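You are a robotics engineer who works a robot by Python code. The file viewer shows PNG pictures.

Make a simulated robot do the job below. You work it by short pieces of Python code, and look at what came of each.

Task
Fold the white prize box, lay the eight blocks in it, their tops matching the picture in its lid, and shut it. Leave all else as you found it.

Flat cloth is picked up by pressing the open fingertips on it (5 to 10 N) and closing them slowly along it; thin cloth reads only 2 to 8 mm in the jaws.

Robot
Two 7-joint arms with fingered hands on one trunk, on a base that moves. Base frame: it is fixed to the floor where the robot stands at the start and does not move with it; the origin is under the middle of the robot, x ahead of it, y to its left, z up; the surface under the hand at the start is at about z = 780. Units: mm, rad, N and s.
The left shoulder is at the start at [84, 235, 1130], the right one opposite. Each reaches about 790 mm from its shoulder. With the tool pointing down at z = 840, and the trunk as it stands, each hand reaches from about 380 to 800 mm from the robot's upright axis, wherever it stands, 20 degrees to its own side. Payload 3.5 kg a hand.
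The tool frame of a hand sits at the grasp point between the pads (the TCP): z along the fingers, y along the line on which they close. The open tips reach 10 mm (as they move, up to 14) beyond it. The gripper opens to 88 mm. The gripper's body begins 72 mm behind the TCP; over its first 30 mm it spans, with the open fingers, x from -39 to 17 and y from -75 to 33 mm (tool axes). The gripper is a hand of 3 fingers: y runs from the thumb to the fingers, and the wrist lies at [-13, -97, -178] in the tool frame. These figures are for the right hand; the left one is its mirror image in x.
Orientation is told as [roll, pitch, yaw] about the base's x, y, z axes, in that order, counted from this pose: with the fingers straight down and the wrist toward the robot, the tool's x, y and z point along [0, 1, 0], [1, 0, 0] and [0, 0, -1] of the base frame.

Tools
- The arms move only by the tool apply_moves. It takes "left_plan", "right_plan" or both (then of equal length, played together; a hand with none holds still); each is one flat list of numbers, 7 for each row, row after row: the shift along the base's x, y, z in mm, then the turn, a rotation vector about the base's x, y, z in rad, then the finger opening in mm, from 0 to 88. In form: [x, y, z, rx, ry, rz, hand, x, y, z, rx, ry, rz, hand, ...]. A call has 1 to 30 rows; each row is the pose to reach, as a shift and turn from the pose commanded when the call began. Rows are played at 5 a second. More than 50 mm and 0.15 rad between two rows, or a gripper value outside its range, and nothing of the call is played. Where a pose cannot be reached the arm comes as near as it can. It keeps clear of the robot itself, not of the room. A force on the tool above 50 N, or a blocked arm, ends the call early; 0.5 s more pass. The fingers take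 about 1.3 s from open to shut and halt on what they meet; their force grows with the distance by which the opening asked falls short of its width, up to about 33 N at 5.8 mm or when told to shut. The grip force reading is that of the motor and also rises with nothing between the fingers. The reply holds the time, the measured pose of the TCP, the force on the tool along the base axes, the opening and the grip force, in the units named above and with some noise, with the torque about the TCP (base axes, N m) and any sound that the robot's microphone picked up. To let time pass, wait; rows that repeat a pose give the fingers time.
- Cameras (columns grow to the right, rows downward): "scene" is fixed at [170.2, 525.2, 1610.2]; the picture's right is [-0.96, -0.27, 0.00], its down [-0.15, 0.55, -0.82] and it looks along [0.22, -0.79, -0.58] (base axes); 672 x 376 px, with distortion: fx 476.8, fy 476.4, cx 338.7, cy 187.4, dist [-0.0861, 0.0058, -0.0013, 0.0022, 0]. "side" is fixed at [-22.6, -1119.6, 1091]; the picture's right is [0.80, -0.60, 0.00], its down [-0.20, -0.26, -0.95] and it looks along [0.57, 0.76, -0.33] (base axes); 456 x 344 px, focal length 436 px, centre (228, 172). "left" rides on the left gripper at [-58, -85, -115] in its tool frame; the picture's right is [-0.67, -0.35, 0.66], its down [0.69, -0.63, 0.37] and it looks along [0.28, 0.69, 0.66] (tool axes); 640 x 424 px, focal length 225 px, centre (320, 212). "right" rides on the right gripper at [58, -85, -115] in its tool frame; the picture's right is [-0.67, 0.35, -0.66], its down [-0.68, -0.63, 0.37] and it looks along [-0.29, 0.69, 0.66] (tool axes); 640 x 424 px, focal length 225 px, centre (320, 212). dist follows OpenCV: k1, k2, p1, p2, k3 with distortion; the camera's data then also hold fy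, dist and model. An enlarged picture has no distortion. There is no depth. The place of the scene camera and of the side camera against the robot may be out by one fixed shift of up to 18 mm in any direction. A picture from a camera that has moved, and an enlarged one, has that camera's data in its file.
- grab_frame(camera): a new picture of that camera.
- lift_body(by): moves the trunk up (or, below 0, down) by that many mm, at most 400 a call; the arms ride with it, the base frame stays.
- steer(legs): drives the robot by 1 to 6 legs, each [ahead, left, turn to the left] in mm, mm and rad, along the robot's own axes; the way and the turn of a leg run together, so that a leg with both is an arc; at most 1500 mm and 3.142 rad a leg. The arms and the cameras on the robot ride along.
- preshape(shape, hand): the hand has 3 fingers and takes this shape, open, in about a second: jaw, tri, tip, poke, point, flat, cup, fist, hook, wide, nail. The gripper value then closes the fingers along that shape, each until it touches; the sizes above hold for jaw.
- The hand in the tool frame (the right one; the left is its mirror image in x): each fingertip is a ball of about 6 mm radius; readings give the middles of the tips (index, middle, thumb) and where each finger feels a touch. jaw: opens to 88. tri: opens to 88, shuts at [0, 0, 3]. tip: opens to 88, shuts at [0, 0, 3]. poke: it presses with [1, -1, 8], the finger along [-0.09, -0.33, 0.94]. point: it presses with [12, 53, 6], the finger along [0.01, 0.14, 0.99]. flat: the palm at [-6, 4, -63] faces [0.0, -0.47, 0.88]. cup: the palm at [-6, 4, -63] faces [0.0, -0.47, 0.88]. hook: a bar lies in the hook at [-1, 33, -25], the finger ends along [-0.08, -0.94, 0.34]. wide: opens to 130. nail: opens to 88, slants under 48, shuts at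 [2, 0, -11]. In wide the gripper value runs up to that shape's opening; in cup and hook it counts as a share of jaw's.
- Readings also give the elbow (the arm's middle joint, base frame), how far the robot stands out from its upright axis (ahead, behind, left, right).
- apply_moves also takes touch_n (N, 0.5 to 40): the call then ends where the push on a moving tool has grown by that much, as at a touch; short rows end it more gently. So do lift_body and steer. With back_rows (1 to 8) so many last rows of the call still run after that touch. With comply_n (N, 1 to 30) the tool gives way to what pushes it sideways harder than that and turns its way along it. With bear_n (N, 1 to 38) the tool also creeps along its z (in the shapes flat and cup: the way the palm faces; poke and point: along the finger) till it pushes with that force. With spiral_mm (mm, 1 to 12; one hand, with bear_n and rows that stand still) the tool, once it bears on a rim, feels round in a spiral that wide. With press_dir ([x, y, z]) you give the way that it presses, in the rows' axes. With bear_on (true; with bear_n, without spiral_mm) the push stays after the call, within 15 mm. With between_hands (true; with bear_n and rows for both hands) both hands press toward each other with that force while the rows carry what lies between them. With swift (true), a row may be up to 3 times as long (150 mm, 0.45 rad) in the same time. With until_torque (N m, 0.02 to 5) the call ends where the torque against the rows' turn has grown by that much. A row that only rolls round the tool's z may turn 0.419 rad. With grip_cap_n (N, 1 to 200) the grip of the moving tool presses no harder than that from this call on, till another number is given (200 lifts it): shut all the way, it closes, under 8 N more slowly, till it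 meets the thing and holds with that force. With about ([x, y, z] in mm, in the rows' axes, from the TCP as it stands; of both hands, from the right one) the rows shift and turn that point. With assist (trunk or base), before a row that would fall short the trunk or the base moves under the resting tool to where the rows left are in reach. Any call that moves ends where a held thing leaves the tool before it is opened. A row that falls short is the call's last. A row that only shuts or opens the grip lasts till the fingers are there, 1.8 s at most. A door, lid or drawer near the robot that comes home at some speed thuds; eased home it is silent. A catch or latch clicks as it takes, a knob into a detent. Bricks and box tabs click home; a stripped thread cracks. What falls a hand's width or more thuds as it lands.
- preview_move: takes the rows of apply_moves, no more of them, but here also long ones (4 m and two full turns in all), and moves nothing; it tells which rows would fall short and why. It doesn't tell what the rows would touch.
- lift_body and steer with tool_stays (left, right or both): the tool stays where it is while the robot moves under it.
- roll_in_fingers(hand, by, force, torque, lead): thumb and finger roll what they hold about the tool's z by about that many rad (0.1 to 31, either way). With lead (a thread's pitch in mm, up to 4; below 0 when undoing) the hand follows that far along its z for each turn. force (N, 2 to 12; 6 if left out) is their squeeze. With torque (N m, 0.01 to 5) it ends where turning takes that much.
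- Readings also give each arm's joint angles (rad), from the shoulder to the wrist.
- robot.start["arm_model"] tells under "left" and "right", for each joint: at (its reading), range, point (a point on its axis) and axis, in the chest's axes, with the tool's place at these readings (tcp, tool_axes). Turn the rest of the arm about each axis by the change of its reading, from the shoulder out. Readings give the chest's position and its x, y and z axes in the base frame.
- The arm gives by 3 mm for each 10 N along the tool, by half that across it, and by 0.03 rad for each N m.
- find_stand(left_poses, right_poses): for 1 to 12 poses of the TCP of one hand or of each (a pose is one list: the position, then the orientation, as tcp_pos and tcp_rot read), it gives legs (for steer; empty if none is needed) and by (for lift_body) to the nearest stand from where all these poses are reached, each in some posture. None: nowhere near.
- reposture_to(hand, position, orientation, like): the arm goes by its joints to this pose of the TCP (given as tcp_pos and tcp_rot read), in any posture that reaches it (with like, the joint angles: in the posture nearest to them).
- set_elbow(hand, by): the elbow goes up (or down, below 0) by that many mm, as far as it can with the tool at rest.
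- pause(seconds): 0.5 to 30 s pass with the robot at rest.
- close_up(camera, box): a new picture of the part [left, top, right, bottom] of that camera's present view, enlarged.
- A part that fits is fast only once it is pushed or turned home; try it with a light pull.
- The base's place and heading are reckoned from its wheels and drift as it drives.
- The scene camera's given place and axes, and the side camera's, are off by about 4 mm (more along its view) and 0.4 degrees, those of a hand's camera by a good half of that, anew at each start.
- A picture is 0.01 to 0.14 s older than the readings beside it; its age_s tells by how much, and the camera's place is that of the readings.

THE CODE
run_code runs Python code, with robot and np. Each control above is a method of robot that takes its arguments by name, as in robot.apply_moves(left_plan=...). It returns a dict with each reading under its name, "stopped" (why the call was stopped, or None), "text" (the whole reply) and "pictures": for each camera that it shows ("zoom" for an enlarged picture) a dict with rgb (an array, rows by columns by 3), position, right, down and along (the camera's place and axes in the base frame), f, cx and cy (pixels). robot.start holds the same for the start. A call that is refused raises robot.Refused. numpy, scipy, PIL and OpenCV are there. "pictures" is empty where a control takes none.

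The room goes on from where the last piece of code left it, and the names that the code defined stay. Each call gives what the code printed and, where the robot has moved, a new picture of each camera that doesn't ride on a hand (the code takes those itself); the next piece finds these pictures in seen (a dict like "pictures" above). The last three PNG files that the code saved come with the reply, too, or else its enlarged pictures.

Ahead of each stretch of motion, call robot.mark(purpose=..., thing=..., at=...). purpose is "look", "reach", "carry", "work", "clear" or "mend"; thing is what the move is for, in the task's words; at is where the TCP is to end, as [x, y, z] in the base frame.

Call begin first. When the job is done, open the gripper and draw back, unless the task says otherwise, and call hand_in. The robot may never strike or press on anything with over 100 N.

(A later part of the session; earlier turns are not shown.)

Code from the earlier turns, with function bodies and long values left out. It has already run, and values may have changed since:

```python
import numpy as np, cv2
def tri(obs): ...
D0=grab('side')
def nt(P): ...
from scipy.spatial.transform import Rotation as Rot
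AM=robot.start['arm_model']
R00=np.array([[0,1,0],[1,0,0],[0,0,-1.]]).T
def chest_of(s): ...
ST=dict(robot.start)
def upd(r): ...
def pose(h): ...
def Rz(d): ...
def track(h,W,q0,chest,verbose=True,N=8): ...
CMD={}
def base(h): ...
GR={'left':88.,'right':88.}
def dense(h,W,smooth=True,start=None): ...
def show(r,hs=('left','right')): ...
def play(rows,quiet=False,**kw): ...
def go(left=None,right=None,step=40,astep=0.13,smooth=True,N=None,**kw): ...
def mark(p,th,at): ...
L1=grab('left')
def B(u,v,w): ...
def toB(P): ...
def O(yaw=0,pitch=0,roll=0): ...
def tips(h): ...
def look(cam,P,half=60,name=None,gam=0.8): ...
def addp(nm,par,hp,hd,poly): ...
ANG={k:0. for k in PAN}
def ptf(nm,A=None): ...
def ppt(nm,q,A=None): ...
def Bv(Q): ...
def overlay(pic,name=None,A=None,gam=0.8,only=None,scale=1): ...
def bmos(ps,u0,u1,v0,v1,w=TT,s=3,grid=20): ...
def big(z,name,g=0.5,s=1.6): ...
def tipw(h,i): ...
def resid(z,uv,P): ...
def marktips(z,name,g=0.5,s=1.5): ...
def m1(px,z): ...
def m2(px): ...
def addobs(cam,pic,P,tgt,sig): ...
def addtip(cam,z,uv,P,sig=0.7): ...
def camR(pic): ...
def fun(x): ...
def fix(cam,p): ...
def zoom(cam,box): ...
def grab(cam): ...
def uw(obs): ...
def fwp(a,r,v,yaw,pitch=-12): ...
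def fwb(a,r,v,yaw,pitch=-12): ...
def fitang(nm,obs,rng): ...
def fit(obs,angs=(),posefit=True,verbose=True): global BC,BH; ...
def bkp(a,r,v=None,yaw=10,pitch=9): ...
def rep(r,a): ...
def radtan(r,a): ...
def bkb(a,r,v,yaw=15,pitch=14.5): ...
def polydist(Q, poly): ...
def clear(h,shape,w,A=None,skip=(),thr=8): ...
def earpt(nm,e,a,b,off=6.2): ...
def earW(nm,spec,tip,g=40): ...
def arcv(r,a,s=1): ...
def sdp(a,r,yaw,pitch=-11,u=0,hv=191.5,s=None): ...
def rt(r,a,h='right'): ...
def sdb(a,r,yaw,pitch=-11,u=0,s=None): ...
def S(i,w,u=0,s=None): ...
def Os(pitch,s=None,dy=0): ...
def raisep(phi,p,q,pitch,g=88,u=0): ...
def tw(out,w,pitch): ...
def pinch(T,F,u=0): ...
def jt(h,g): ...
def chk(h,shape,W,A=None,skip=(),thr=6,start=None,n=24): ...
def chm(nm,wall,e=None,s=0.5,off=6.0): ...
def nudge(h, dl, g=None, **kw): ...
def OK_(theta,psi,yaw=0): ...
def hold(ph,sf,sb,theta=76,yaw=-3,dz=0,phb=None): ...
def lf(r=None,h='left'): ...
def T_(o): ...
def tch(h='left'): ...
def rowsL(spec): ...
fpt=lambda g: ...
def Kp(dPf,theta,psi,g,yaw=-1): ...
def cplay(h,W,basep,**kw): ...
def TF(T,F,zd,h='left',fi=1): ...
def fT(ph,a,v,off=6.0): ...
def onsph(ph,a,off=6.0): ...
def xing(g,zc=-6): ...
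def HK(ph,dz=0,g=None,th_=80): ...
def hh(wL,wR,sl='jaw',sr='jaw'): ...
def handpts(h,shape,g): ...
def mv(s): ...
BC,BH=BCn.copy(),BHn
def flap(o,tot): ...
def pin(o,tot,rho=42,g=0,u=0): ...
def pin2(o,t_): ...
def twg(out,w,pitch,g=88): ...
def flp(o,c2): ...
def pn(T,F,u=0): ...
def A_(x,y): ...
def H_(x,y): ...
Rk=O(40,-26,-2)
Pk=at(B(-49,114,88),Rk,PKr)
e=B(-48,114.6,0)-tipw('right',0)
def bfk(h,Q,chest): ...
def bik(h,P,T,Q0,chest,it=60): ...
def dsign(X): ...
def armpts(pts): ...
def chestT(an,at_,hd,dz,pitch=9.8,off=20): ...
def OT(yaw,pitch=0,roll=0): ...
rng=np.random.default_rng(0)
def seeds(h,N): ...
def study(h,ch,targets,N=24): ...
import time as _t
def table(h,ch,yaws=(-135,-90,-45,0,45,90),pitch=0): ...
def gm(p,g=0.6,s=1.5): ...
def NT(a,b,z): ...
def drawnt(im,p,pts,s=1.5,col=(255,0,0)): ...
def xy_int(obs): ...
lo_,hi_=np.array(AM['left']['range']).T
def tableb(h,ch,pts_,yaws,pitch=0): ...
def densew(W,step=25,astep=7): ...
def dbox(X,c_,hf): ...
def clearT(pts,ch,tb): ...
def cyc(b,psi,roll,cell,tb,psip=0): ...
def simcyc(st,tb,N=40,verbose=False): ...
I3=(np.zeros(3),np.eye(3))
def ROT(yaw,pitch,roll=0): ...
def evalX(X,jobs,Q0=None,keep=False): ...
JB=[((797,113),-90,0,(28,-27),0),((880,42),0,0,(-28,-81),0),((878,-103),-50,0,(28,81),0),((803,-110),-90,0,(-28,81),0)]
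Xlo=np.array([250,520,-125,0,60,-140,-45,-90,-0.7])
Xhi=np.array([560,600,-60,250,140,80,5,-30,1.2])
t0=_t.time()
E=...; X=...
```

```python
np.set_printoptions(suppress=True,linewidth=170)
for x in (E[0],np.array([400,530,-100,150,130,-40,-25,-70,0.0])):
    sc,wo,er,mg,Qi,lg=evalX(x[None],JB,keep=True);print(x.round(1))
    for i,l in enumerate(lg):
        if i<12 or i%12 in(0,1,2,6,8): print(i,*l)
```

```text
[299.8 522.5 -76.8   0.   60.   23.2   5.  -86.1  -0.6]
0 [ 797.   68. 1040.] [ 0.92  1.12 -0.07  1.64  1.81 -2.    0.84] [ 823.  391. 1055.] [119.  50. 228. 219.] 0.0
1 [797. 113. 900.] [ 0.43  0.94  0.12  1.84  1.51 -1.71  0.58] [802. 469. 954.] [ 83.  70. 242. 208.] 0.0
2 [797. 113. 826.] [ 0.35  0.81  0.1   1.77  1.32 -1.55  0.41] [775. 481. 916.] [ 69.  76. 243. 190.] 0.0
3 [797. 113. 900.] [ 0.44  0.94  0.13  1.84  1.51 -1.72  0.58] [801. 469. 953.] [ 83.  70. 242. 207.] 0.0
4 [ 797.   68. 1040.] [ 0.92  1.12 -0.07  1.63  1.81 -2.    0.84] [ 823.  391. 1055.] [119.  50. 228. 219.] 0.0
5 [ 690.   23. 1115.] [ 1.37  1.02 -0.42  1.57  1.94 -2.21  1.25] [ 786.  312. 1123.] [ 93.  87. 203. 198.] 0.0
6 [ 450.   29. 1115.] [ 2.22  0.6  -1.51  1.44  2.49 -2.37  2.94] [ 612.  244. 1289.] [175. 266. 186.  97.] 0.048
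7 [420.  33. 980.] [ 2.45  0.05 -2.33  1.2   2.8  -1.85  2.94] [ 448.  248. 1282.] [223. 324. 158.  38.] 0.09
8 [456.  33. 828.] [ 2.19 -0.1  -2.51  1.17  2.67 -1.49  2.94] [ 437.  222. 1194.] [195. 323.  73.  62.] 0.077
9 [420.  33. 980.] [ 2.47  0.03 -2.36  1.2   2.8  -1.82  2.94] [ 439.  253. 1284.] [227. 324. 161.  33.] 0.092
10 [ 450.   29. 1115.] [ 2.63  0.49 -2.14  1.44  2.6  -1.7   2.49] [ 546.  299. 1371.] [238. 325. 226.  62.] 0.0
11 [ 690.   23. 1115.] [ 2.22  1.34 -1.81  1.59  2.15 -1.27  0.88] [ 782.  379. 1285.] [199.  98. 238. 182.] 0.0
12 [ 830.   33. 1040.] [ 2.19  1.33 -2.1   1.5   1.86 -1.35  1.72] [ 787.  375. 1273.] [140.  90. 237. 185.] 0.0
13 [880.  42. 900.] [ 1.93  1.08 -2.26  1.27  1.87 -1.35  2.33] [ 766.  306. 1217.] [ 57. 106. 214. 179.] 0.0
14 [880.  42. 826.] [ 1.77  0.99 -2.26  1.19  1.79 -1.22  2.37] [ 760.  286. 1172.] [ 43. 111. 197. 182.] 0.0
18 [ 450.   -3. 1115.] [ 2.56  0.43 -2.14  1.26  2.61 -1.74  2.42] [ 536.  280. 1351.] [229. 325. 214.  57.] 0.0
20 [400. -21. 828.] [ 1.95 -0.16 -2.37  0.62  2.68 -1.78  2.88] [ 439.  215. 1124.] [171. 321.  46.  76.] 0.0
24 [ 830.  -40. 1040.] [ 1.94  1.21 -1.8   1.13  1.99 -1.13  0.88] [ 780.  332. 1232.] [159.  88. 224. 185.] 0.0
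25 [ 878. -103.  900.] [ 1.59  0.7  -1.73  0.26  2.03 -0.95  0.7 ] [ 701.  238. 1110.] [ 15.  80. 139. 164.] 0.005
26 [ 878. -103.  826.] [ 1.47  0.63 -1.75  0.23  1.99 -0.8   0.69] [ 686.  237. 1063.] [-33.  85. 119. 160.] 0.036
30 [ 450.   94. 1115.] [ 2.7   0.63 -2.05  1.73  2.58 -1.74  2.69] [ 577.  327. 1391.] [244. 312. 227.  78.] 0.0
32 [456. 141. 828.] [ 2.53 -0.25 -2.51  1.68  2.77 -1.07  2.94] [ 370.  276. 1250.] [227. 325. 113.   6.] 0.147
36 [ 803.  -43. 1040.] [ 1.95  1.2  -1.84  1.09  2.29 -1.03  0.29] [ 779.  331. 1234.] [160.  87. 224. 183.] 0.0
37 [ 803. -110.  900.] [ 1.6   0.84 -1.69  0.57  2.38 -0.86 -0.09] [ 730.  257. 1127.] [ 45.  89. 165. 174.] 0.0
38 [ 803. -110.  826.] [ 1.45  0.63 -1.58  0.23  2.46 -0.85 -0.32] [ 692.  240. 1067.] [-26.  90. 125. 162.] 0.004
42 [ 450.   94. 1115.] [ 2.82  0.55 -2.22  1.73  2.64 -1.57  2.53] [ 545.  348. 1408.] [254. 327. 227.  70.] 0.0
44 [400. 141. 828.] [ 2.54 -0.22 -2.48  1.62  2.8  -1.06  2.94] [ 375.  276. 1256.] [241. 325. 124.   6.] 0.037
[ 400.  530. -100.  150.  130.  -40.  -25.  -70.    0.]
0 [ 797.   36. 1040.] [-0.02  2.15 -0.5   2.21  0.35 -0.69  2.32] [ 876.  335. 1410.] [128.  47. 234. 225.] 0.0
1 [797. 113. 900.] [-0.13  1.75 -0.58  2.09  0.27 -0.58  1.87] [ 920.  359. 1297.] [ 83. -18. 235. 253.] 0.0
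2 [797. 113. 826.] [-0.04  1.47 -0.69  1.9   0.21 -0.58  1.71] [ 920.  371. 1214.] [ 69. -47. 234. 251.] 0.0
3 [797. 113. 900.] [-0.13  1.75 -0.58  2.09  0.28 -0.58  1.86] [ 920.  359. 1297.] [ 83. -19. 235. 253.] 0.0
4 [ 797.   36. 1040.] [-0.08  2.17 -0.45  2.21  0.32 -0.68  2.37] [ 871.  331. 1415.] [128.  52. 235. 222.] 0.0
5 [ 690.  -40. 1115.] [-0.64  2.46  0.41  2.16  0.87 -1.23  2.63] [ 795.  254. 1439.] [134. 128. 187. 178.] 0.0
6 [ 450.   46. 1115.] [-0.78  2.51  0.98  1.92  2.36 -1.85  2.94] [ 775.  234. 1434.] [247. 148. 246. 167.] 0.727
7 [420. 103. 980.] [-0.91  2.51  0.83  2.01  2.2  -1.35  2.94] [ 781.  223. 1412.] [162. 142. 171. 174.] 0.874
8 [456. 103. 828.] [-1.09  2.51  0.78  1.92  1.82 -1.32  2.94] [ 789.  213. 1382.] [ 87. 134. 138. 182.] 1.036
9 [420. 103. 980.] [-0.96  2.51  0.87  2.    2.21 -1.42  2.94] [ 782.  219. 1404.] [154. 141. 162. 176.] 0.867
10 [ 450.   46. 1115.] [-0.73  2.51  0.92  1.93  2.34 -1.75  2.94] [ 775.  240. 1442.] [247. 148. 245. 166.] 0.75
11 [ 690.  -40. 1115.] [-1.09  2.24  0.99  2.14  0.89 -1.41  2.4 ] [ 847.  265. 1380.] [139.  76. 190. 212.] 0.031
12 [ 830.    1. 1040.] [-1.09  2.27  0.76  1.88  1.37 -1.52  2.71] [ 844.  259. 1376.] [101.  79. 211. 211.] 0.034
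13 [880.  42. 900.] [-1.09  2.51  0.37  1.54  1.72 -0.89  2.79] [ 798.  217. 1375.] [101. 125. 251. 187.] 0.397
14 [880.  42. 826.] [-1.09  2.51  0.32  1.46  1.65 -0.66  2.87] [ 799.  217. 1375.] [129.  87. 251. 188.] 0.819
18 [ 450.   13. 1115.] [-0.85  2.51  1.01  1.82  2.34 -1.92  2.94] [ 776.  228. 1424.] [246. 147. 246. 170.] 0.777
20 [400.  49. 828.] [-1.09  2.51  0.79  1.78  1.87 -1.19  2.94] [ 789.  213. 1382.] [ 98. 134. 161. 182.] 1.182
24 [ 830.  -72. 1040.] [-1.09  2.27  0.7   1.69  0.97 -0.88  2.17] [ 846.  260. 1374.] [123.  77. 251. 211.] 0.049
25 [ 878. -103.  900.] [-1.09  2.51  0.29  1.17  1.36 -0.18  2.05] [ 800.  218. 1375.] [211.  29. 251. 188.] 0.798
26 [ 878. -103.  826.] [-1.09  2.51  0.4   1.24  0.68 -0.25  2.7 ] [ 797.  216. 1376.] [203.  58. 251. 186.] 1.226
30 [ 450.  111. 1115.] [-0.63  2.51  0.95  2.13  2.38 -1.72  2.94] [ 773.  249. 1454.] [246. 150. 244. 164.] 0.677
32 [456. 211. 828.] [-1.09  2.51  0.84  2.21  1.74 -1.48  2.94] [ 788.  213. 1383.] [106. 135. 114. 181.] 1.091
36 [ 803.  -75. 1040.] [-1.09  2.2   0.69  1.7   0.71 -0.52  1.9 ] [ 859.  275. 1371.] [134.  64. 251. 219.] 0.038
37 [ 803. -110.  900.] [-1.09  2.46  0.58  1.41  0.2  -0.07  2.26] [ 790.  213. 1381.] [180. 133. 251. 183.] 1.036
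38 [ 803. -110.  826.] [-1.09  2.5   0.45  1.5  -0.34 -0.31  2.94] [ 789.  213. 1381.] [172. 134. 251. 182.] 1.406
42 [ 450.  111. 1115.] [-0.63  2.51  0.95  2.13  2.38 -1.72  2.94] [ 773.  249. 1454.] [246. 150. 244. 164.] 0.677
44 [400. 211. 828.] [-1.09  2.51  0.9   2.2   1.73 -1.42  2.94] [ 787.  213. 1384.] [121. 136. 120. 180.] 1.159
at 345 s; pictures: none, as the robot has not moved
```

```python
def JBf(pp): return [((797,113),-90,0,(28,-27),pp),((880,42),-90,12,(-28,-81),pp),((878,-103),-50,0,(28,81),pp),((803,-110),-90,0,(-28,81),pp)]
Xlo=np.array([280,520,-115,0,90,-120,-35,-100,-0.7]);Xhi=np.array([520,570,-70,200,140,80,5,-50,0.8])
for pp in(-90,-40):
    t0=_t.time();X=Xlo+(Xhi-Xlo)*rng.random((400,9))
    for it in range(4):
        sc,wo,er,mg,Qi,_=evalX(X,JBf(pp));j=np.argsort(-sc)
        E=X[j[:20]];Xp=X;X=np.clip(np.vstack([E,E[rng.integers(0,20,180)]+rng.normal(size=(180,9))*(E.std(0)*0.5+0.02*(Xhi-Xlo))]),Xlo,Xhi)
    for k in j[:4]: print(pp,sc[k].round(),Xp[k].round(1),wo[k].round(),er[k].round(3),mg[k].round(2),Qi[k].round(2),round(_t.time()-t0))
    sc,wo,er,mg,Qi,lg=evalX(E[0][None],JBf(pp),keep=True)
    for i,l in enumerate(lg):
        if i<12 or i%12 in(2,8): print(i,*l)
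```

```text
-90 -23.0 [450.1 541.9 -92.4 192.2  92.1 -82.5 -28.  -98.3  -0.5] [-12. -31. -49.  13.] 0.0 0.34 [ 0.57  0.57 -0.06  1.89  0.71 -1.27  0.67] 23
-90 -23.0 [416.7 544.7 -91.9 171.5  90.  -57.5 -28.1 -90.6  -0.5] [-23. -19. -47.  47.] 0.001 0.25 [ 0.54  0.63 -0.03  2.    0.69 -1.41  0.86] 23
-90 -23.0 [ 436.2  522.1  -80.8  146.7   93.1  -13.4  -27.2 -100.    -0.7] [-18. -30. -47.  29.] 0.001 0.26 [ 0.66  0.5  -0.14  2.08  0.89 -1.53  0.72] 23
-90 -24.0 [ 450.8  548.8  -85.4  133.9   90.   -35.3  -30.4 -100.    -0.7] [-21. -28. -48.  15.] 0.0 0.27 [ 0.69  0.5  -0.09  1.99  0.82 -1.44  0.69] 23
0 [ 797.   15. 1040.] [ 0.22  0.74  0.11  2.01  0.97 -1.35  0.64] [ 888.  411. 1087.] [147. -15. 295. 182.] 0.0
1 [797. 113. 900.] [-0.04  0.61  0.02  1.98  0.8  -1.28  0.64] [ 864.  491. 1061.] [ 83.   9. 254. 162.] 0.0
2 [797. 113. 826.] [-0.03  0.54 -0.05  1.75  0.65 -1.02  0.5 ] [ 844.  492. 1048.] [ 69.  29. 252. 148.] 0.0
3 [797. 113. 900.] [-0.04  0.61  0.02  1.98  0.8  -1.28  0.63] [ 864.  491. 1061.] [ 83.   9. 254. 162.] 0.0
4 [ 797.   15. 1040.] [ 0.22  0.74  0.12  2.01  0.97 -1.35  0.64] [ 887.  410. 1086.] [147. -14. 295. 181.] 0.0
5 [ 690.  -82. 1115.] [ 0.57  0.57 -0.06  1.89  0.71 -1.27  0.67] [ 825.  313. 1085.] [ 94.  48. 236. 153.] 0.0
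6 [ 450.    6. 1115.] [ 0.75 -0.04 -0.42  1.92  0.34 -2.01  1.2 ] [ 628.  292. 1066.] [ 19. 190.  63.  56.] 0.0
7 [420.  65. 980.] [ 0.53 -0.04 -0.64  1.79  0.19 -1.85  1.36] [ 640.  351. 1032.] [ 52. 188.  10.  29.] 0.0
8 [456.  65. 828.] [ 0.48  0.16 -0.82  1.46  0.   -1.34  1.51] [ 697.  357. 1026.] [ 14. 176. -47.  60.] 0.0
9 [420.  65. 980.] [ 0.53 -0.03 -0.65  1.79  0.2  -1.86  1.37] [ 641.  350. 1032.] [ 51. 188.  10.  30.] 0.0
10 [ 450.    6. 1115.] [ 0.75 -0.04 -0.43  1.92  0.35 -2.01  1.2 ] [ 629.  291. 1066.] [ 18. 190.  63.  57.] 0.0
11 [ 690.  -82. 1115.] [ 0.57  0.61 -0.09  1.89  0.71 -1.25  0.71] [ 834.  312. 1091.] [102.  39. 236. 159.] 0.0
14 [880.  42. 826.] [ 0.2   0.67 -0.11  1.44  0.59 -0.94  0.44] [ 868.  418. 1068.] [114.   5. 297. 167.] 0.0
20 [400.  11. 828.] [ 0.76 -0.04 -0.72  1.02  0.16 -1.27  1.4 ] [ 622.  295. 1065.] [ 25. 190. -49.  52.] 0.0
26 [ 878. -103.  826.] [ 0.89  0.48 -0.15  0.43  0.27 -0.81  1.09] [ 774.  233. 1130.] [ 72.  80. 230. 149.] 0.0
32 [456. 173. 828.] [ 0.35  0.27 -1.08  1.74 -0.01 -1.59  1.79] [ 735.  398. 1017.] [ 64. 139. -12.  70.] 0.0
38 [ 803. -110.  826.] [ 0.83  0.54 -0.35  0.6   0.93 -0.68  0.14] [ 791.  249. 1120.] [ 75.  83. 241. 152.] 0.0
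44 [400. 173. 828.] [ 0.45  0.1  -1.06  1.58  0.18 -1.69  1.77] [ 680.  374. 1019.] [ 63. 182.  -5.  43.] 0.0
-40 -140.0 [433.1 553.5 -77.1   0.   99.2  36.4 -20.9 -50.    0. ] [ 69. -53. -13. -34.] 0.057 0.06 [ 1.78  0.88 -1.12  1.89  1.79 -2.51  2.61] 25
-40 -140.0 [445.7 563.5 -81.9   0.5  97.7  17.6 -19.7 -50.1   0.5] [ 69. -58.  -8. -28.] 0.055 0.06 [ 1.94  0.97 -1.35  1.84  1.76 -2.26  2.54] 25
-40 -142.0 [452.4 556.7 -83.5   0.   90.7  50.5  -8.8 -59.1  -0.2] [ 69. -54.  -4. -28.] 0.058 0.06 [ 1.7   1.05 -0.95  1.97  1.98 -2.45  2.46] 25
-40 -144.0 [431.6 551.  -74.    0.  106.7  55.3 -18.5 -50.    0.1] [ 34. -52. -16. -39.] 0.059 0.06 [ 1.84  0.86 -1.15  1.91  1.84 -2.45  2.6 ] 25
0 [ 797.   75. 1040.] [ 1.19  1.22 -0.65  2.07  1.47 -1.85  1.7 ] [ 954.  397. 1111.] [120. -52. 251. 217.] 0.0
1 [797. 113. 900.] [ 0.82  1.23 -0.62  2.06  1.35 -1.4   1.13] [ 966.  450. 1051.] [ 83. -53. 254. 226.] 0.0
2 [797. 113. 826.] [ 0.69  1.13 -0.66  1.98  1.13 -1.27  1.07] [ 954.  458. 1009.] [ 69. -35. 252. 219.] 0.0
3 [797. 113. 900.] [ 0.81  1.23 -0.62  2.06  1.35 -1.4   1.13] [ 965.  450. 1051.] [ 83. -53. 254. 225.] 0.0
4 [ 797.   75. 1040.] [ 1.19  1.22 -0.65  2.07  1.47 -1.85  1.69] [ 954.  397. 1110.] [120. -52. 251. 217.] 0.0
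5 [ 690.   36. 1115.] [ 1.76  0.87 -1.08  1.89  1.8  -2.55  2.63] [ 854.  286. 1191.] [129.  19. 174. 164.] 0.0
6 [ 450.   58. 1115.] [ 2.28  0.23 -1.44  1.29  2.29 -2.46  2.94] [ 629.  262. 1276.] [163. 192. 183.  57.] 0.014
7 [420.  72. 980.] [ 2.21  0.06 -1.68  1.29  2.18 -2.09  2.94] [ 593.  253. 1231.] [137. 191.  99.  61.] 0.042
8 [456.  72. 828.] [ 2.02 -0.04 -1.98  1.3   1.92 -1.74  2.94] [ 588.  240. 1162.] [ 86. 190. -13.  78.] 0.051
9 [420.  72. 980.] [ 2.33  0.04 -1.82  1.29  2.24 -1.9   2.88] [ 575.  268. 1258.] [163. 192. 112.  44.] 0.0
10 [ 450.   58. 1115.] [ 2.5   0.22 -1.75  1.29  2.33 -2.05  2.71] [ 607.  296. 1324.] [202. 194. 203.  39.] 0.0
11 [ 690.   36. 1115.] [ 2.3   0.94 -1.79  1.9   1.73 -1.86  2.49] [ 825.  329. 1315.] [157.  73. 174. 130.] 0.0
14 [880.  42. 826.] [ 1.54  1.22 -1.77  1.63  1.08 -0.74  1.13] [ 940.  372. 1148.] [114. -52. 273. 207.] 0.0
20 [400.  18. 828.] [ 1.88 -0.25 -1.86  0.68  1.93 -1.7   2.56] [ 544.  259. 1106.] [ 87. 189. -12.  65.] 0.0
26 [ 878. -103.  826.] [ 1.53  0.58 -1.61  0.54  1.54 -0.97  1.26] [ 802.  255. 1082.] [ 76.  71. 223. 155.] 0.0
32 [456. 180. 828.] [ 2.69 -0.34 -2.26  1.69  2.29 -1.02  2.94] [ 464.  345. 1257.] [183. 195.  52. -28.] 0.036
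38 [ 803. -110.  826.] [ 1.61  0.63 -1.86  0.69  2.1  -0.61  0.3 ] [ 811.  256. 1104.] [ 75.  62. 230. 157.] 0.0
44 [400. 180. 828.] [ 2.59 -0.32 -2.18  1.53  2.37 -1.11  2.88] [ 474.  329. 1245.] [207. 194.  72. -14.] 0.0
at 345 s; pictures: none, as the robot has not moved
```

```python
PcR=Pk+e+np.array([0,0,-22.5])+Rz(BH)@np.array([0,2,-8.5]);print(toB(PcR),toB(pose('right')[0]))
wl=pinch((-5.2,36.5),(11.5,29.5));PcL=wl[0]+[0,0,-2.5];RcL=wl[1];print(toB(PcL),toB(pose('left')[0]))
CMD['right']=(PcR,Rk);CMD['left']=(PcL,RcL)
WR=[(PcR+[0,0,38],Rk,0),(B(-36,55,116),O(56,-15),0),(B(-14,-22,104),O(74,-3),0)]
P_,R_,g_=dense('right',WR);wL=(*pose('left'),12)
print([hh(wL,(P_[i],R_[i].as_matrix(),0),'jaw','poke')[0] for i in range(60,600,60)],hh(wL,(WR[-1][0],WR[-1][1],88)),chk('right','poke',WR[1:],start=WR[0],thr=10))
_=track('right',WR+[(B(-10,-22,14),O(76,0),50)],ST['right_joint angles'],chest_of(ST))
def wingp(al,s_=52,d=44,yaw=90,pitch=-38,sd=1,g=70,A=None):
    h='left' if sd>0 else 'right';a=np.radians(al);A=A or ANG
    c0=ppt('lid',(133.5+s_,sd*110,1.4),A);dr=np.array([-np.sin(a),sd*np.cos(a),0]);nn=np.array([np.cos(a),sd*np.sin(a),0])
    R=O(-sd*yaw,pitch);J=jt(h,g)[:2];Jb=(Rz(BH).T@R@J.T).T
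    k=np.clip(0.5+(Jb[0]-Jb[1])@nn/12,0,1);ref=Jb[0]*(1-k)+Jb[1]*k
    off=ref+nn*(min(Jb@nn)-ref@nn)
    return (Bv(c0+d*dr+7.4*nn-off),R,g)
SW=[(-8,52,44,92),(10,52,44,92),(30,52,44,92),(50,54,44,92),(70,57,43,90),(90,60,40,86),(110,62,38,80),(130,62,38,72),(150,62,38,64),(162,62,38,60)]
wR=(B(-10,-22,12),O(76,0),50)
for k in SW:
    w=wingp(*k);print(k[0],toB(w[0]),clear('left','jaw',w,dict(ANG,wingL=max(0,k[0])),thr=8),hh(w,wR))
_=track('left',[wingp(*k) for k in SW[::2]],ST['left_joint angles'],chest_of(ST))
```

```text
[-48.3 114.3  59.6] [-49.4 110.5  73.2]
[ -0.  117.4  35.1] [  0.4 117.5  35.6]
[9, 5, 0, 4, 14, 23, 32, 41, 49] (23, 'ix2', 'ix0') {}
[ 278. -539.  878.] [ 1.05  0.61 -1.18  2.15  0.46 -1.34  1.48] err0.000 elbow [ 168. -941.  968.]
[ 293. -598.  896.] [ 1.31  0.95 -1.27  2.12  0.97 -0.84  0.99] err0.000 elbow [  181. -1004.  1075.]
[ 318. -674.  884.] [ 1.51  1.09 -1.47  1.9   1.87 -0.7  -0.07] err0.000 elbow [  174. -1023.  1136.]
[ 322. -674.  794.] [ 1.37  0.95 -1.53  1.74  1.78 -0.64 -0.19] err0.001 elbow [  185. -1001.  1086.]
-8 [ 85.8 186.5  97.9] {'wingL/ix0': 6, 'wingL/ix1': 7, 'wingL/ix2': 7} (153, 'ix0', 'md2')
10 [ 72.  188.6  97.9] {'wingL/ix0': 0, 'wingL/ix1': 2, 'wingL/ix2': 4} (150, 'ix0', 'md2')
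30 [ 56.7 185.8  97.9] {'wingL/ix0': 0, 'wingL/ix1': 4} (143, 'ix0', 'ix2')
50 [ 43.2 177.9  99.9] {'wingL/ix0': 0, 'wingL/ix1': 5} (131, 'ix0', 'ix2')
70 [ 31.1 166.5 103. ] {'wingL/ix0': 0, 'wingL/ix1': 6, 'wingL/md0': 5} (119, 'ix0', 'ix2')
90 [ 21.5 151.9 106.2] {'wingL/ix0': 0, 'wingL/ix1': 6, 'wingL/md0': 1, 'wingL/md1': 7} (105, 'ix0', 'ix2')
110 [ 15.4 137.9 108.4] {'wingL/ix0': 3, 'wingL/md0': 1, 'wingL/md1': 6} (93, 'ix0', 'ix2')
130 [ 12.3 121.7 108.6] {'wingL/ix0': 6, 'wingL/md0': 0, 'wingL/md1': 5} (81, 'ix0', 'ix2')
150 [ 16.5 108.2 108.6] {'wingL/md0': 0, 'wingL/md1': 4} (74, 'ix0', 'palm')
162 [ 21.3 101.9 108.6] {'wingL/md0': 0, 'wingL/md1': 3} (71, 'ix0', 'palm')
[ 410. -462.  878.] [ 1.03  0.59 -0.46  0.88  2.64 -1.71 -1.  ] err0.001 elbow [ 136. -254.  977.]
[ 381. -464.  878.] [ 0.91  0.65 -0.45  1.11  2.61 -1.62 -0.96] err0.000 elbow [ 110. -230.  959.]
[ 356. -484.  883.] [ 0.82  0.68 -0.44  1.34  2.51 -1.45 -0.91] err0.000 elbow [  86. -216.  944.]
[ 341. -513.  888.] [ 0.7   0.7  -0.44  1.61  2.23 -1.12 -0.79] err0.000 elbow [  58. -205.  927.]
[ 343. -543.  889.] [ 0.64  0.71 -0.52  1.84  1.66 -0.72 -0.43] err0.000 elbow [  42. -202.  917.]
at 345 s; pictures: none, as the robot has not moved
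```

```python
WR=[(PcR+Rz(BH)@np.array([-8,-4,36]),Rk,0),(B(-66,58,114),O(48,-20),0),(B(-36,0,110),O(66,-8),0),(B(-14,-22,100),O(74,-3),0)]
P_,R_,g_=dense('right',WR);print([hh(wL,(P_[i],R_[i].as_matrix(),0),'jaw','poke')[0] for i in range(60,600,60)],chk('right','poke',WR[1:],start=WR[0],thr=10))
mark('reach','floor of the box: hold it down',B(-10,-22,12))
r=go(right=WR,step=32)
if not r['stopped']:
    r=upd(robot.preshape(shape='jaw',hand='right'));GR['right']=88
    r=go(right=[(B(-10,-22,50),O(76,0),66),(B(-10,-22,17),O(76,0),56)],step=24,grip_cap_n=30)
    r=upd(robot.apply_moves(right_plan=[0,0,0,0,0,0,56]*4,bear_n=26,bear_on=True));CMD.pop('right',None);show(r);print(tips('right'),ST['right_elbow'])
```

```text
[14, 15, 21, 31, 38, 41, 44, 48, 52] {}
t 347.5 stopped: None
  right [319.5, -671.3, 864.6] [0.003, -0.031, 1.324] F [0.0, -0.8, 0.2] w 0.1 gf 0.1
  | left_touch: [[-4.8, 6.1, 3.2], [9.2, 6.2, 2.7], [0.1, -5.7, -0.6]]
  | right joints allow a turn about the tool's z of: [0.0, -2.618]
  | stops so far: 1, the hardest at 51 N
t 349.7 stopped: None
  right [321.5, -673.1, 797.4] [-0.002, -0.004, 1.362] F [0.4, -0.9, -0.4] w 54.7 gf 0.2
  | left_touch: [[-5.1, 6.3, 3.3], [9.5, 5.9, 2.8], [-0.2, -6.3, -0.4]]
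  | right joints allow a turn about the tool's z of: [0.0, -2.443]
  | stops so far: 1, the hardest at 51 N
t 351.0 stopped: None
  left [328.4, -534.5, 815.1] [-0.002, 0.391, -1.532] F [3.3, 1.3, 5.6] w 13.9 gf 16.3
  right [321.0, -671.8, 793.0] [-0.003, -0.008, 1.361] F [-0.3, -2.5, 25.0] w 54.5 gf 0.1
  | left_mean force: [2.44, 1.06, 4.75]
  | left_touch: [[-5.6, 6.6, 2.9], [8.8, 5.8, 3.6], [-0.1, -6.2, -0.8]]
  | right_mean force: [-0.02, -1.64, 16.13]
  | right_touch: [[7.3, 34.3, 9.3], [-6.9, 33.8, 8.9], [2.8, -40.6, 8.8]]
  | right joints allow a turn about the tool's z of: [0.0, -2.618]
  | stops so far: 1, the hardest at 51 N
[[ -7.6  12.4   9.5]
 [  5.7   9.3  10.2]
 [-19.6 -55.4  10.7]] [185.5, -1002.2, 1085.4]
at 351 s; pictures: scene, side
```

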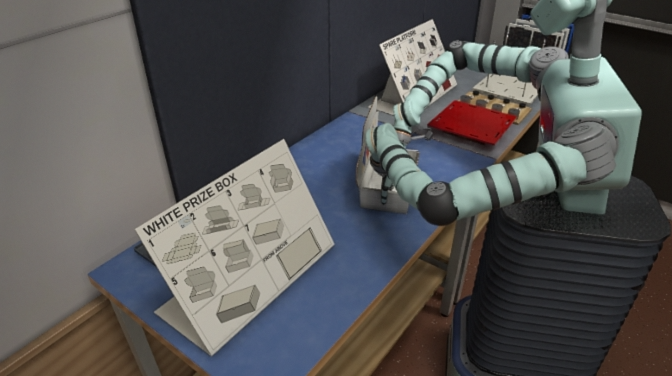

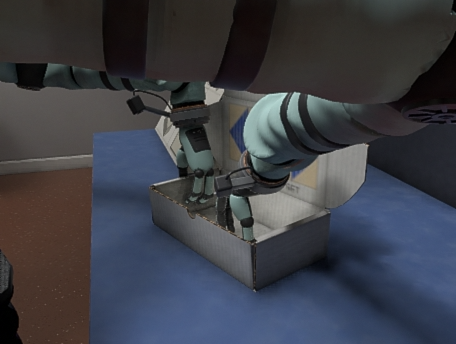

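```python
w0=wingp(-18,52,44,92)
WL=[(B(0,118,40),O(-90,14),30),(B(0,119,66),O(-90,2),40),(B(2,140,90),O(-90,-16),56),(B(28,200,94),O(-91,-33),70),(B(66,218,95),O(-92,-38),70),(B(90,208,97),O(-92,-38),70),w0]
print(chk('left','jaw',WL[1:],start=WL[0],n=60,thr=8),toB(w0[0]))
mark('reach','left wing of the lid',w0[0])
r=go(left=WL,step=28,astep=0.11)
print(tips('left'))
Lg=look('left',B(40,130,100),150);overlay(Lg,'a.png',scale=1.5,only=['lid','wingL','outL','tuck'])
zs=look('scene',B(40,100,100),60);overlay(zs,'b.png',scale=1.5,only=['lid','wingL','outL','tuck','front'])
Rg=grab('right');overlay(Rg,'c.png',scale=1.5,only=['lid','wingL','inL','tuck'])
```

```text
{'outL/th1': (8, 0), 'wingL/wrist': (7, 0)} [ 93.  183.6  97.9]
t 354.1 stopped: None
  left [416.0, -463.1, 877.0] [0.001, -0.666, -1.57] F [0.5, 0.3, -0.3] w 71.2 gf 0.0
  | right_touch: [[8.2, 33.2, 8.7], [-7.2, 30.7, 8.5], [2.9, -29.6, 9.0]]
  | left joints allow a turn about the tool's z of: [0.349, -3.142]
  | stops so far: 1, the hardest at 51 N
[[ 85.6 151.2 118.9]
 [101.1 150.6 120.9]
 [ 93.4 215.9  68.8]]
at 354 s; pictures: scene, side, a.png, b.png, c.png
```

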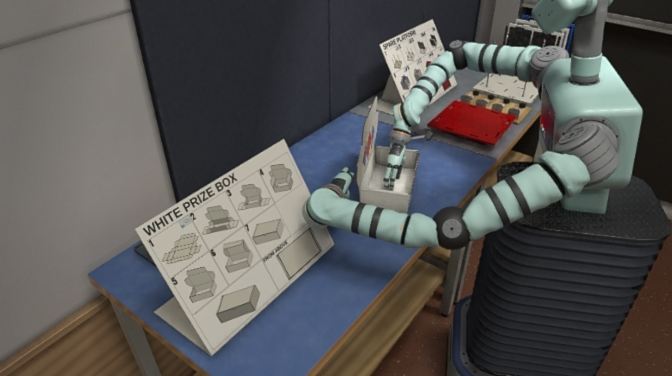

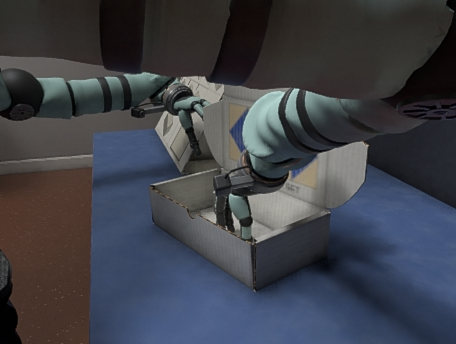

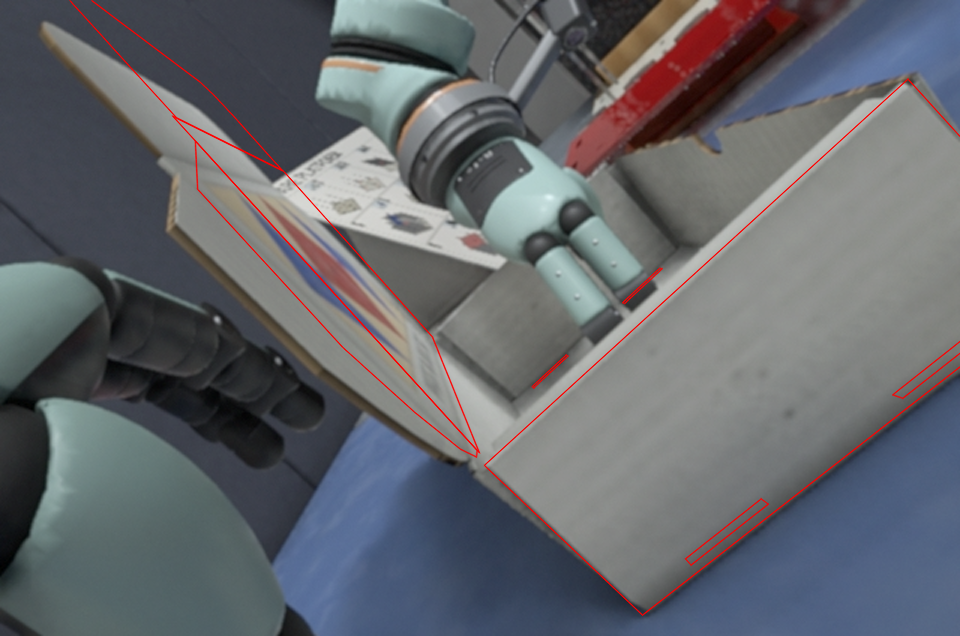

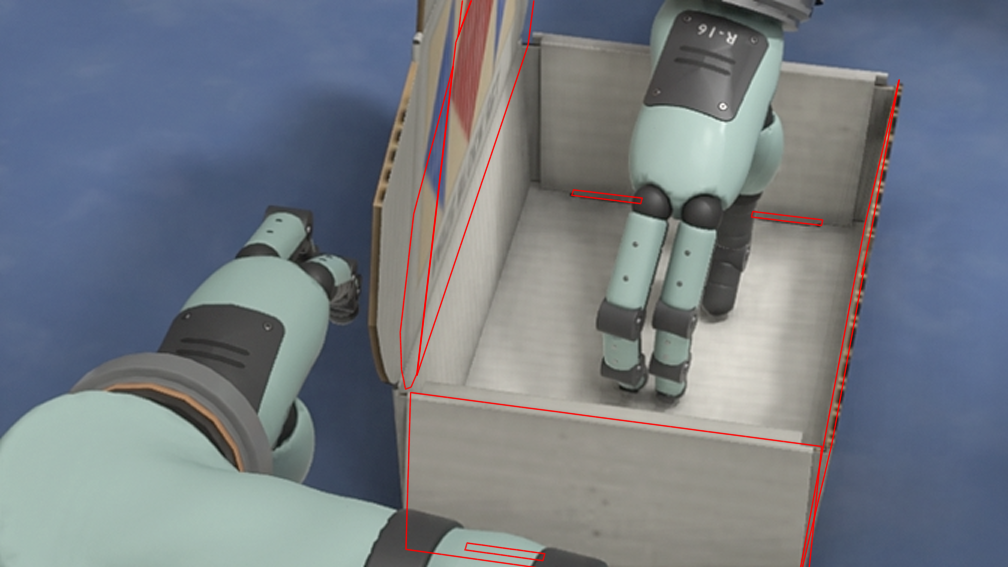

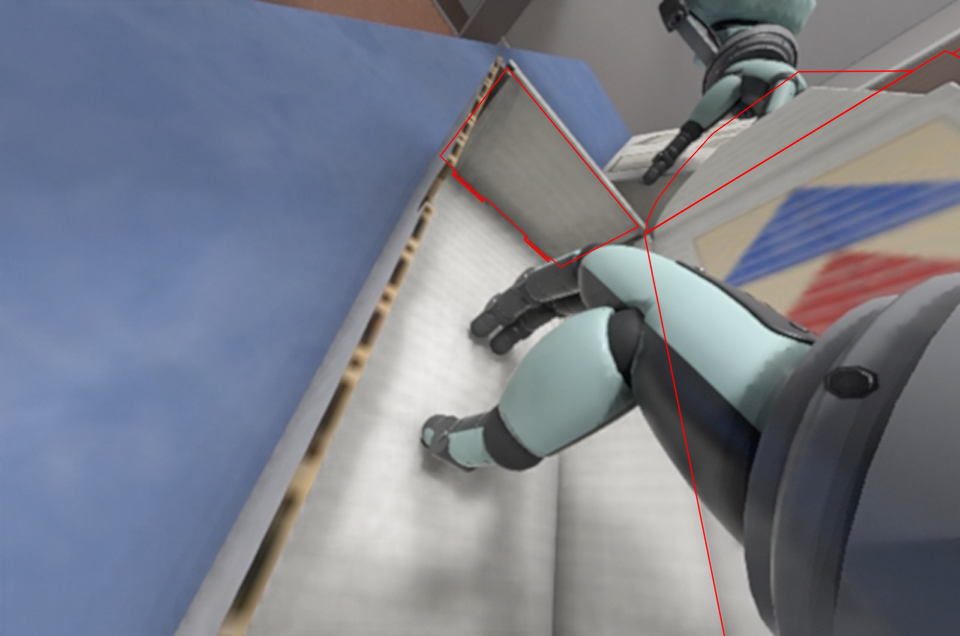

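```python
BC=BC+Rz(BH)@np.array([1.5,0,0]);ANG.update(lid=2.5,wingR=4)
SW1=[(-6,52,44,92),(5,52,44,92),(16,52,44,92),(28,52,44,92),(40,53,44,92),(52,54,44,92),(64,56,43,91),(76,58,42,89)]
mark('work','left wing of the lid: fold it inward',wingp(150,62,38,64)[0])
r=play({'left':[wingp(*k) for k in SW1]},touch_n=12);print(tips('left'),lf(),tch())
A=dict(ANG,wingL=74)
Lg=look('left',B(40,120,110),170);overlay(Lg,'a.png',A,scale=1.5,only=['lid','wingL','outL','tuck'])
zs=look('scene',B(40,100,110),50);overlay(zs,'b.png',A,scale=1.5,only=['lid','wingL','outL','tuck','front'])
```

```text
t 357.4 stopped: None
  left [357.2, -485.8, 884.0] [-0.001, -0.662, -1.518] F [2.1, 3.1, 0.1] w 71.2 gf 0.1
  | left_touch: [[-8.7, 44.2, 9.0], -, -]
  | right_touch: [[8.0, 33.3, 9.4], [-6.9, 30.9, 10.7], [3.1, -29.7, 8.8]]
  | left joints allow a turn about the tool's z of: [1.222, -2.793]
  | stops so far: 1, the hardest at 51 N
[[ 25.1 130.  125.8]
 [ 41.8 130.6 127.7]
 [ 30.7 195.6  75.9]] (array([2.2, 3. , 0.1]), array([0.  , 0.02, 0.07])) [array([ 22.9, 123.9, 124.1]), None, None]
at 357 s; pictures: scene, side, a.png, b.png
```

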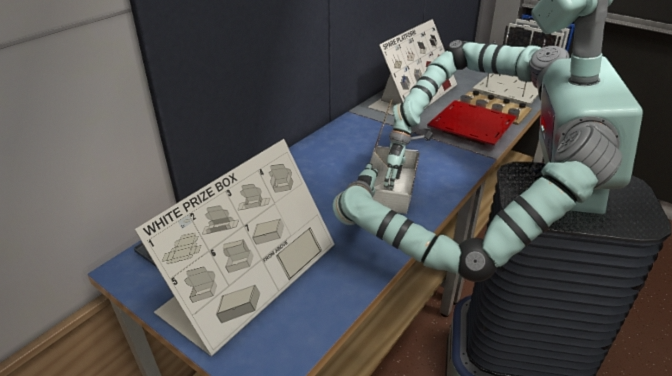

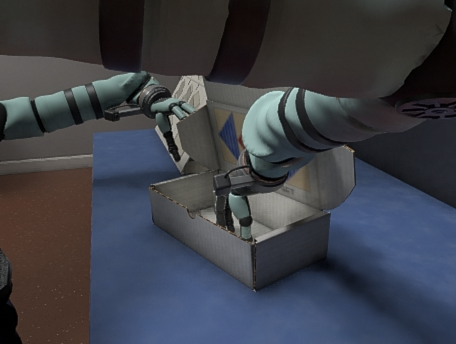

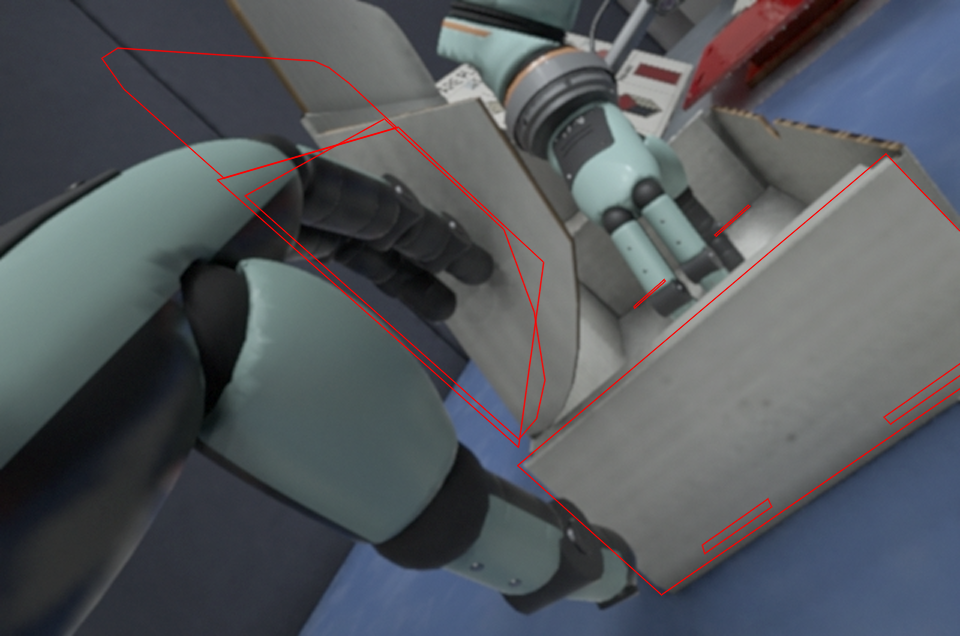

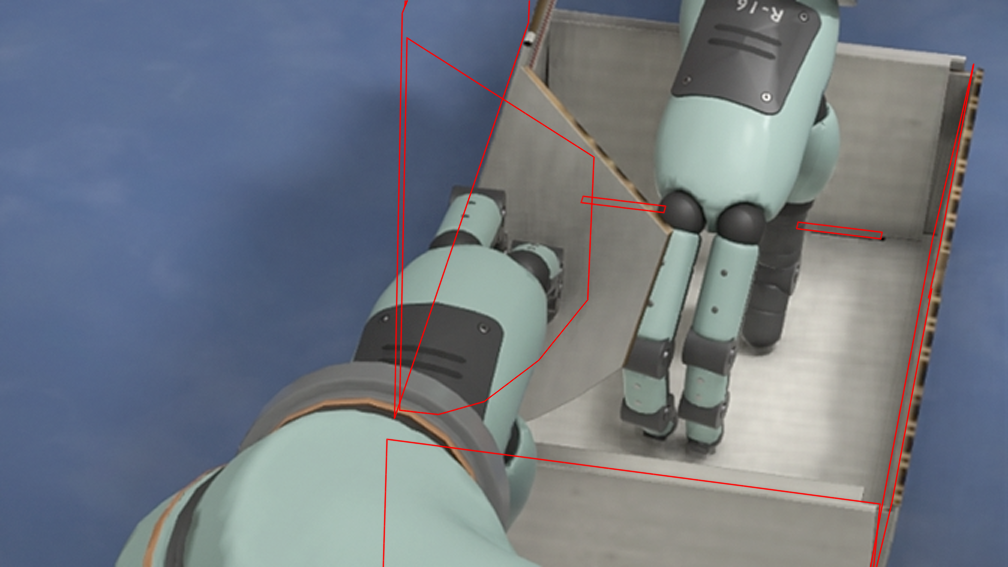

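```python
ANG.update(wingL=60,lid=15,back=89)
fit([(Lg,'wingL',(255,112,1.4),A_(313,135)),(zs,'wingL',(255,112,1.4),A_(525,66)),(Lg,'wingL',(234,167.5,1.4),A_(480,98)),(zs,'wingL',(234,167.5,1.4),A_(668,230)),(Lg,'wingL',(189,167.6,1.4),A_(575,238))],('lid','wingL'),posefit=False)
print(clear('right','jaw',(*pose('right'),56),thr=20),clear('left','jaw',(*pose('left'),70),thr=8))
Rp,pp=ptf('wingL');print((tips('left')-pp)@Rp)
for q in((137,124),(146,138),(165,154)): print(ppt('wingL',(*q,1.4)).round(1))
```

```text
[ 332.4 -651.3  780. ] 2.15 {'lid': np.float64(14.6), 'wingL': np.float64(68.2)} res [1.2 0.6 0.4 1.6 1.2]
{'base/th0': 1, 'base/th1': 18, 'base/ix0': 0, 'base/ix1': 17, 'base/md0': 0, 'base/md1': 17, 'lid/wrist': 10, 'tuck/wrist': 10, 'wingR/wrist': 12, 'table/th0': 4, 'table/ix0': 3, 'table/ix1': 19, 'table/md0': 3, 'table/md1': 19} {'wingL/ix0': 2, 'wingL/md0': 7}
[[198.69458247 143.00153075  -6.96101998]
 [196.62310346 127.73297793 -13.70195979]
 [148.8736701  173.13997896 -65.56375567]]
[ 53.7 115.2  69.2]
[ 39.  120.4  74.9]
[ 20.1 126.3  89.9]
at 357 s; pictures: none, as the robot has not moved
```

```python
def wp2(al,s_,d,yaw,lid,sd=1): return wingp(al,s_,d,yaw,sd=sd,A=dict(ANG,back=89,lid=lid+1))
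SW2=[(82,62,36,87,12),(96,62,38,84,9),(110,62,39,80,6),(123,62,39,75,2),(135,62,39,70,-2),(146,62,39,65,-6),(155,62,39,62,-9)]
for k in SW2: w=wp2(*k);print(k,toB(w[0]),clear('left','jaw',w,dict(ANG,back=89,lid=k[4]+1,wingL=k[0]),thr=6),hh(w,(*pose('right'),56))[0])
r=play({'left':[wp2(*k) for k in SW2]},touch_n=12);print(tips('left'),lf(),tch())
A=dict(ANG,wingL=152,lid=-7)
Lg=look('left',B(50,90,120),170);overlay(Lg,'a.png',A,scale=1.5,only=['lid','wingL','outL','tuck'])
zs=look('scene',B(40,90,120),50);overlay(zs,'b.png',A,scale=1.5,only=['lid','wingL','outL','tuck','front'])
Rg=grab('right');overlay(Rg,'c.png',A,scale=1.5,only=['lid','wingL','inL','tuck'])
```

```text
(82, 62, 36, 87, 12) [ 18.7 157.4 107. ] {'wingL/ix0': 0, 'wingL/md0': 3} 106
(96, 62, 38, 84, 9) [ 12.8 147.8 107.7] {'wingL/ix0': 1, 'wingL/md0': 1} 97
(110, 62, 39, 80, 6) [ 10.  137.5 108.3] {'wingL/ix0': 3, 'wingL/md0': 1, 'wingL/md1': 6} 89
(123, 62, 39, 75, 2) [ 11.7 127.  108.8] {'wingL/ix0': 5, 'wingL/md0': 1, 'wingL/md1': 6} 82
(135, 62, 39, 70, -2) [ 16.4 117.4 108.8] {'wingL/md0': 1} 77
(146, 62, 39, 65, -6) [ 23.  109.6 108.5] {'wingL/md0': 0} 74
(155, 62, 39, 62, -9) [ 29.6 104.4 108.1] {'wingL/md0': 0} 73
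t 361.0 stopped: None
  left [356.5, -543.8, 887.2] [-0.001, -0.664, -1.049] F [-1.7, 0.6, 0.0] w 72.4 gf 0.0
  | left_touch: [-, [12.8, 47.3, 5.0], -]
  | right_touch: [[8.4, 32.7, 8.3], [-6.7, 30.5, 10.2], [3.0, -29.8, 9.2]]
  | left joints allow a turn about the tool's z of: [4.014, -1.222]
  | stops so far: 1, the hardest at 51 N
[[ 40.1  73.4 129.5]
 [ 53.1  79.7 130.9]
 [ 13.8 134.1  79. ]] (array([-1.7,  0.7,  0. ]), array([-0.01,  0.02, -0.01])) [None, array([ 58.2,  76.7, 132.4]), None]
at 361 s; pictures: scene, side, a.png, b.png, c.png
```

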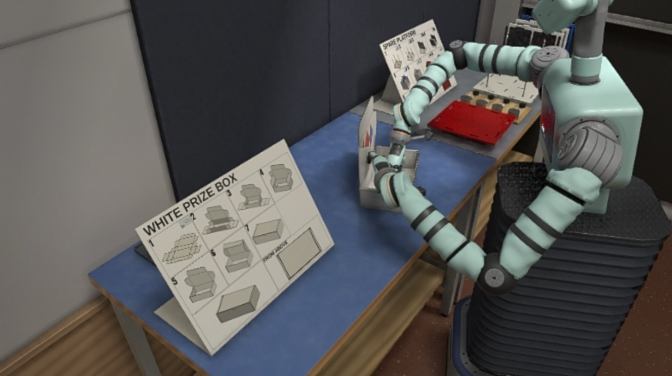

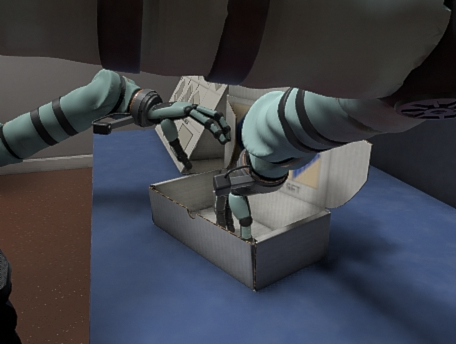

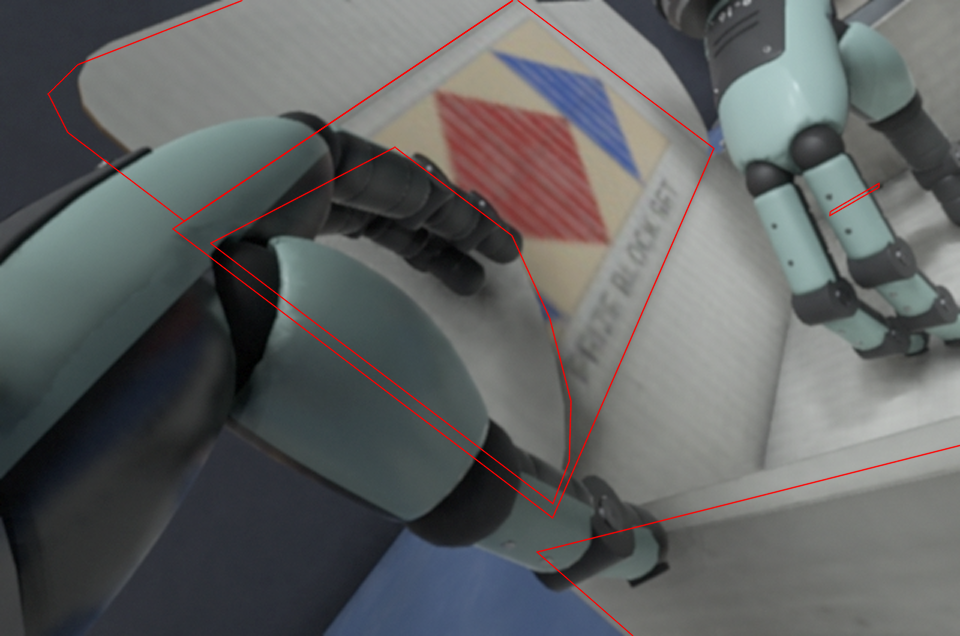

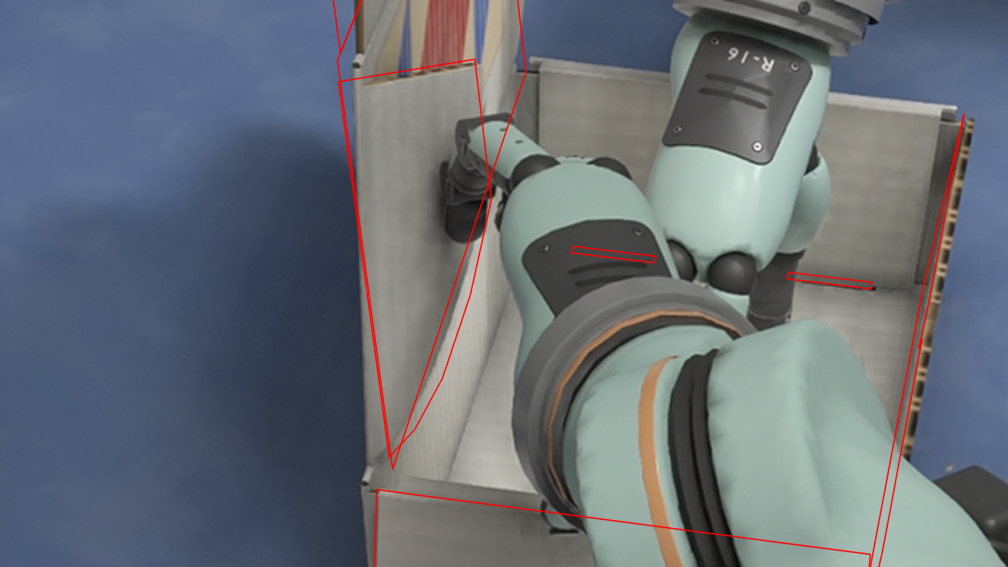

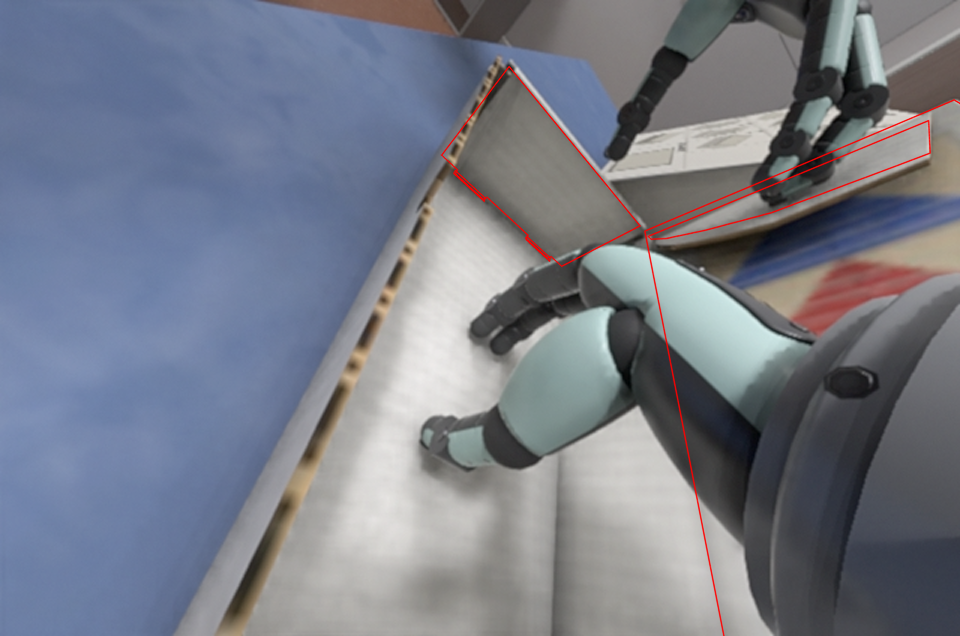

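```python
pc,Rc=base('left')
W=[(pc+Rz(BH)@np.array([d,-0.15*d,0]),Rc,70) for d in(4,8,12,15,15,15)]
r=play({'left':W},touch_n=4);print(tips('left'),lf(),tch())
Rg=look('right',B(60,80,130),130);overlay(Rg,'c.png',dict(ANG,wingL=168,lid=-12),scale=1.5,only=['lid','wingL','inL','tuck'])
zs=look('scene',B(40,90,120),50);overlay(zs,'b.png',dict(ANG,wingL=168,lid=-12),scale=1.5,only=['lid','wingL','outL','tuck','front'])
```

```text
t 362.4 stopped: None
  left [371.0, -547.5, 887.3] [0.002, -0.665, -1.051] F [-2.8, -0.8, -0.6] w 71.4 gf 0.0
  | left_mean force: [-2.58, -0.87, 0.32]
  | left_touch: [-, [11.8, 43.7, 7.6], -]
  | right_mean force: [0.07, 2.43, 25.44]
  | right_touch: [[7.5, 33.9, 8.9], [-6.4, 31.2, 10.1], [3.4, -30.4, 9.0]]
  | left joints allow a turn about the tool's z of: [3.84, -1.222]
  | stops so far: 1, the hardest at 51 N
[[ 54.3  69.2 129.6]
 [ 66.   76.6 130.4]
 [ 28.2 129.9  79.1]] (array([-2.8, -0.7, -0.6]), array([ 0.02, -0.07, -0.05])) [None, array([ 71. ,  73.1, 128.3]), None]
at 362 s; pictures: scene, side, c.png, b.png
```

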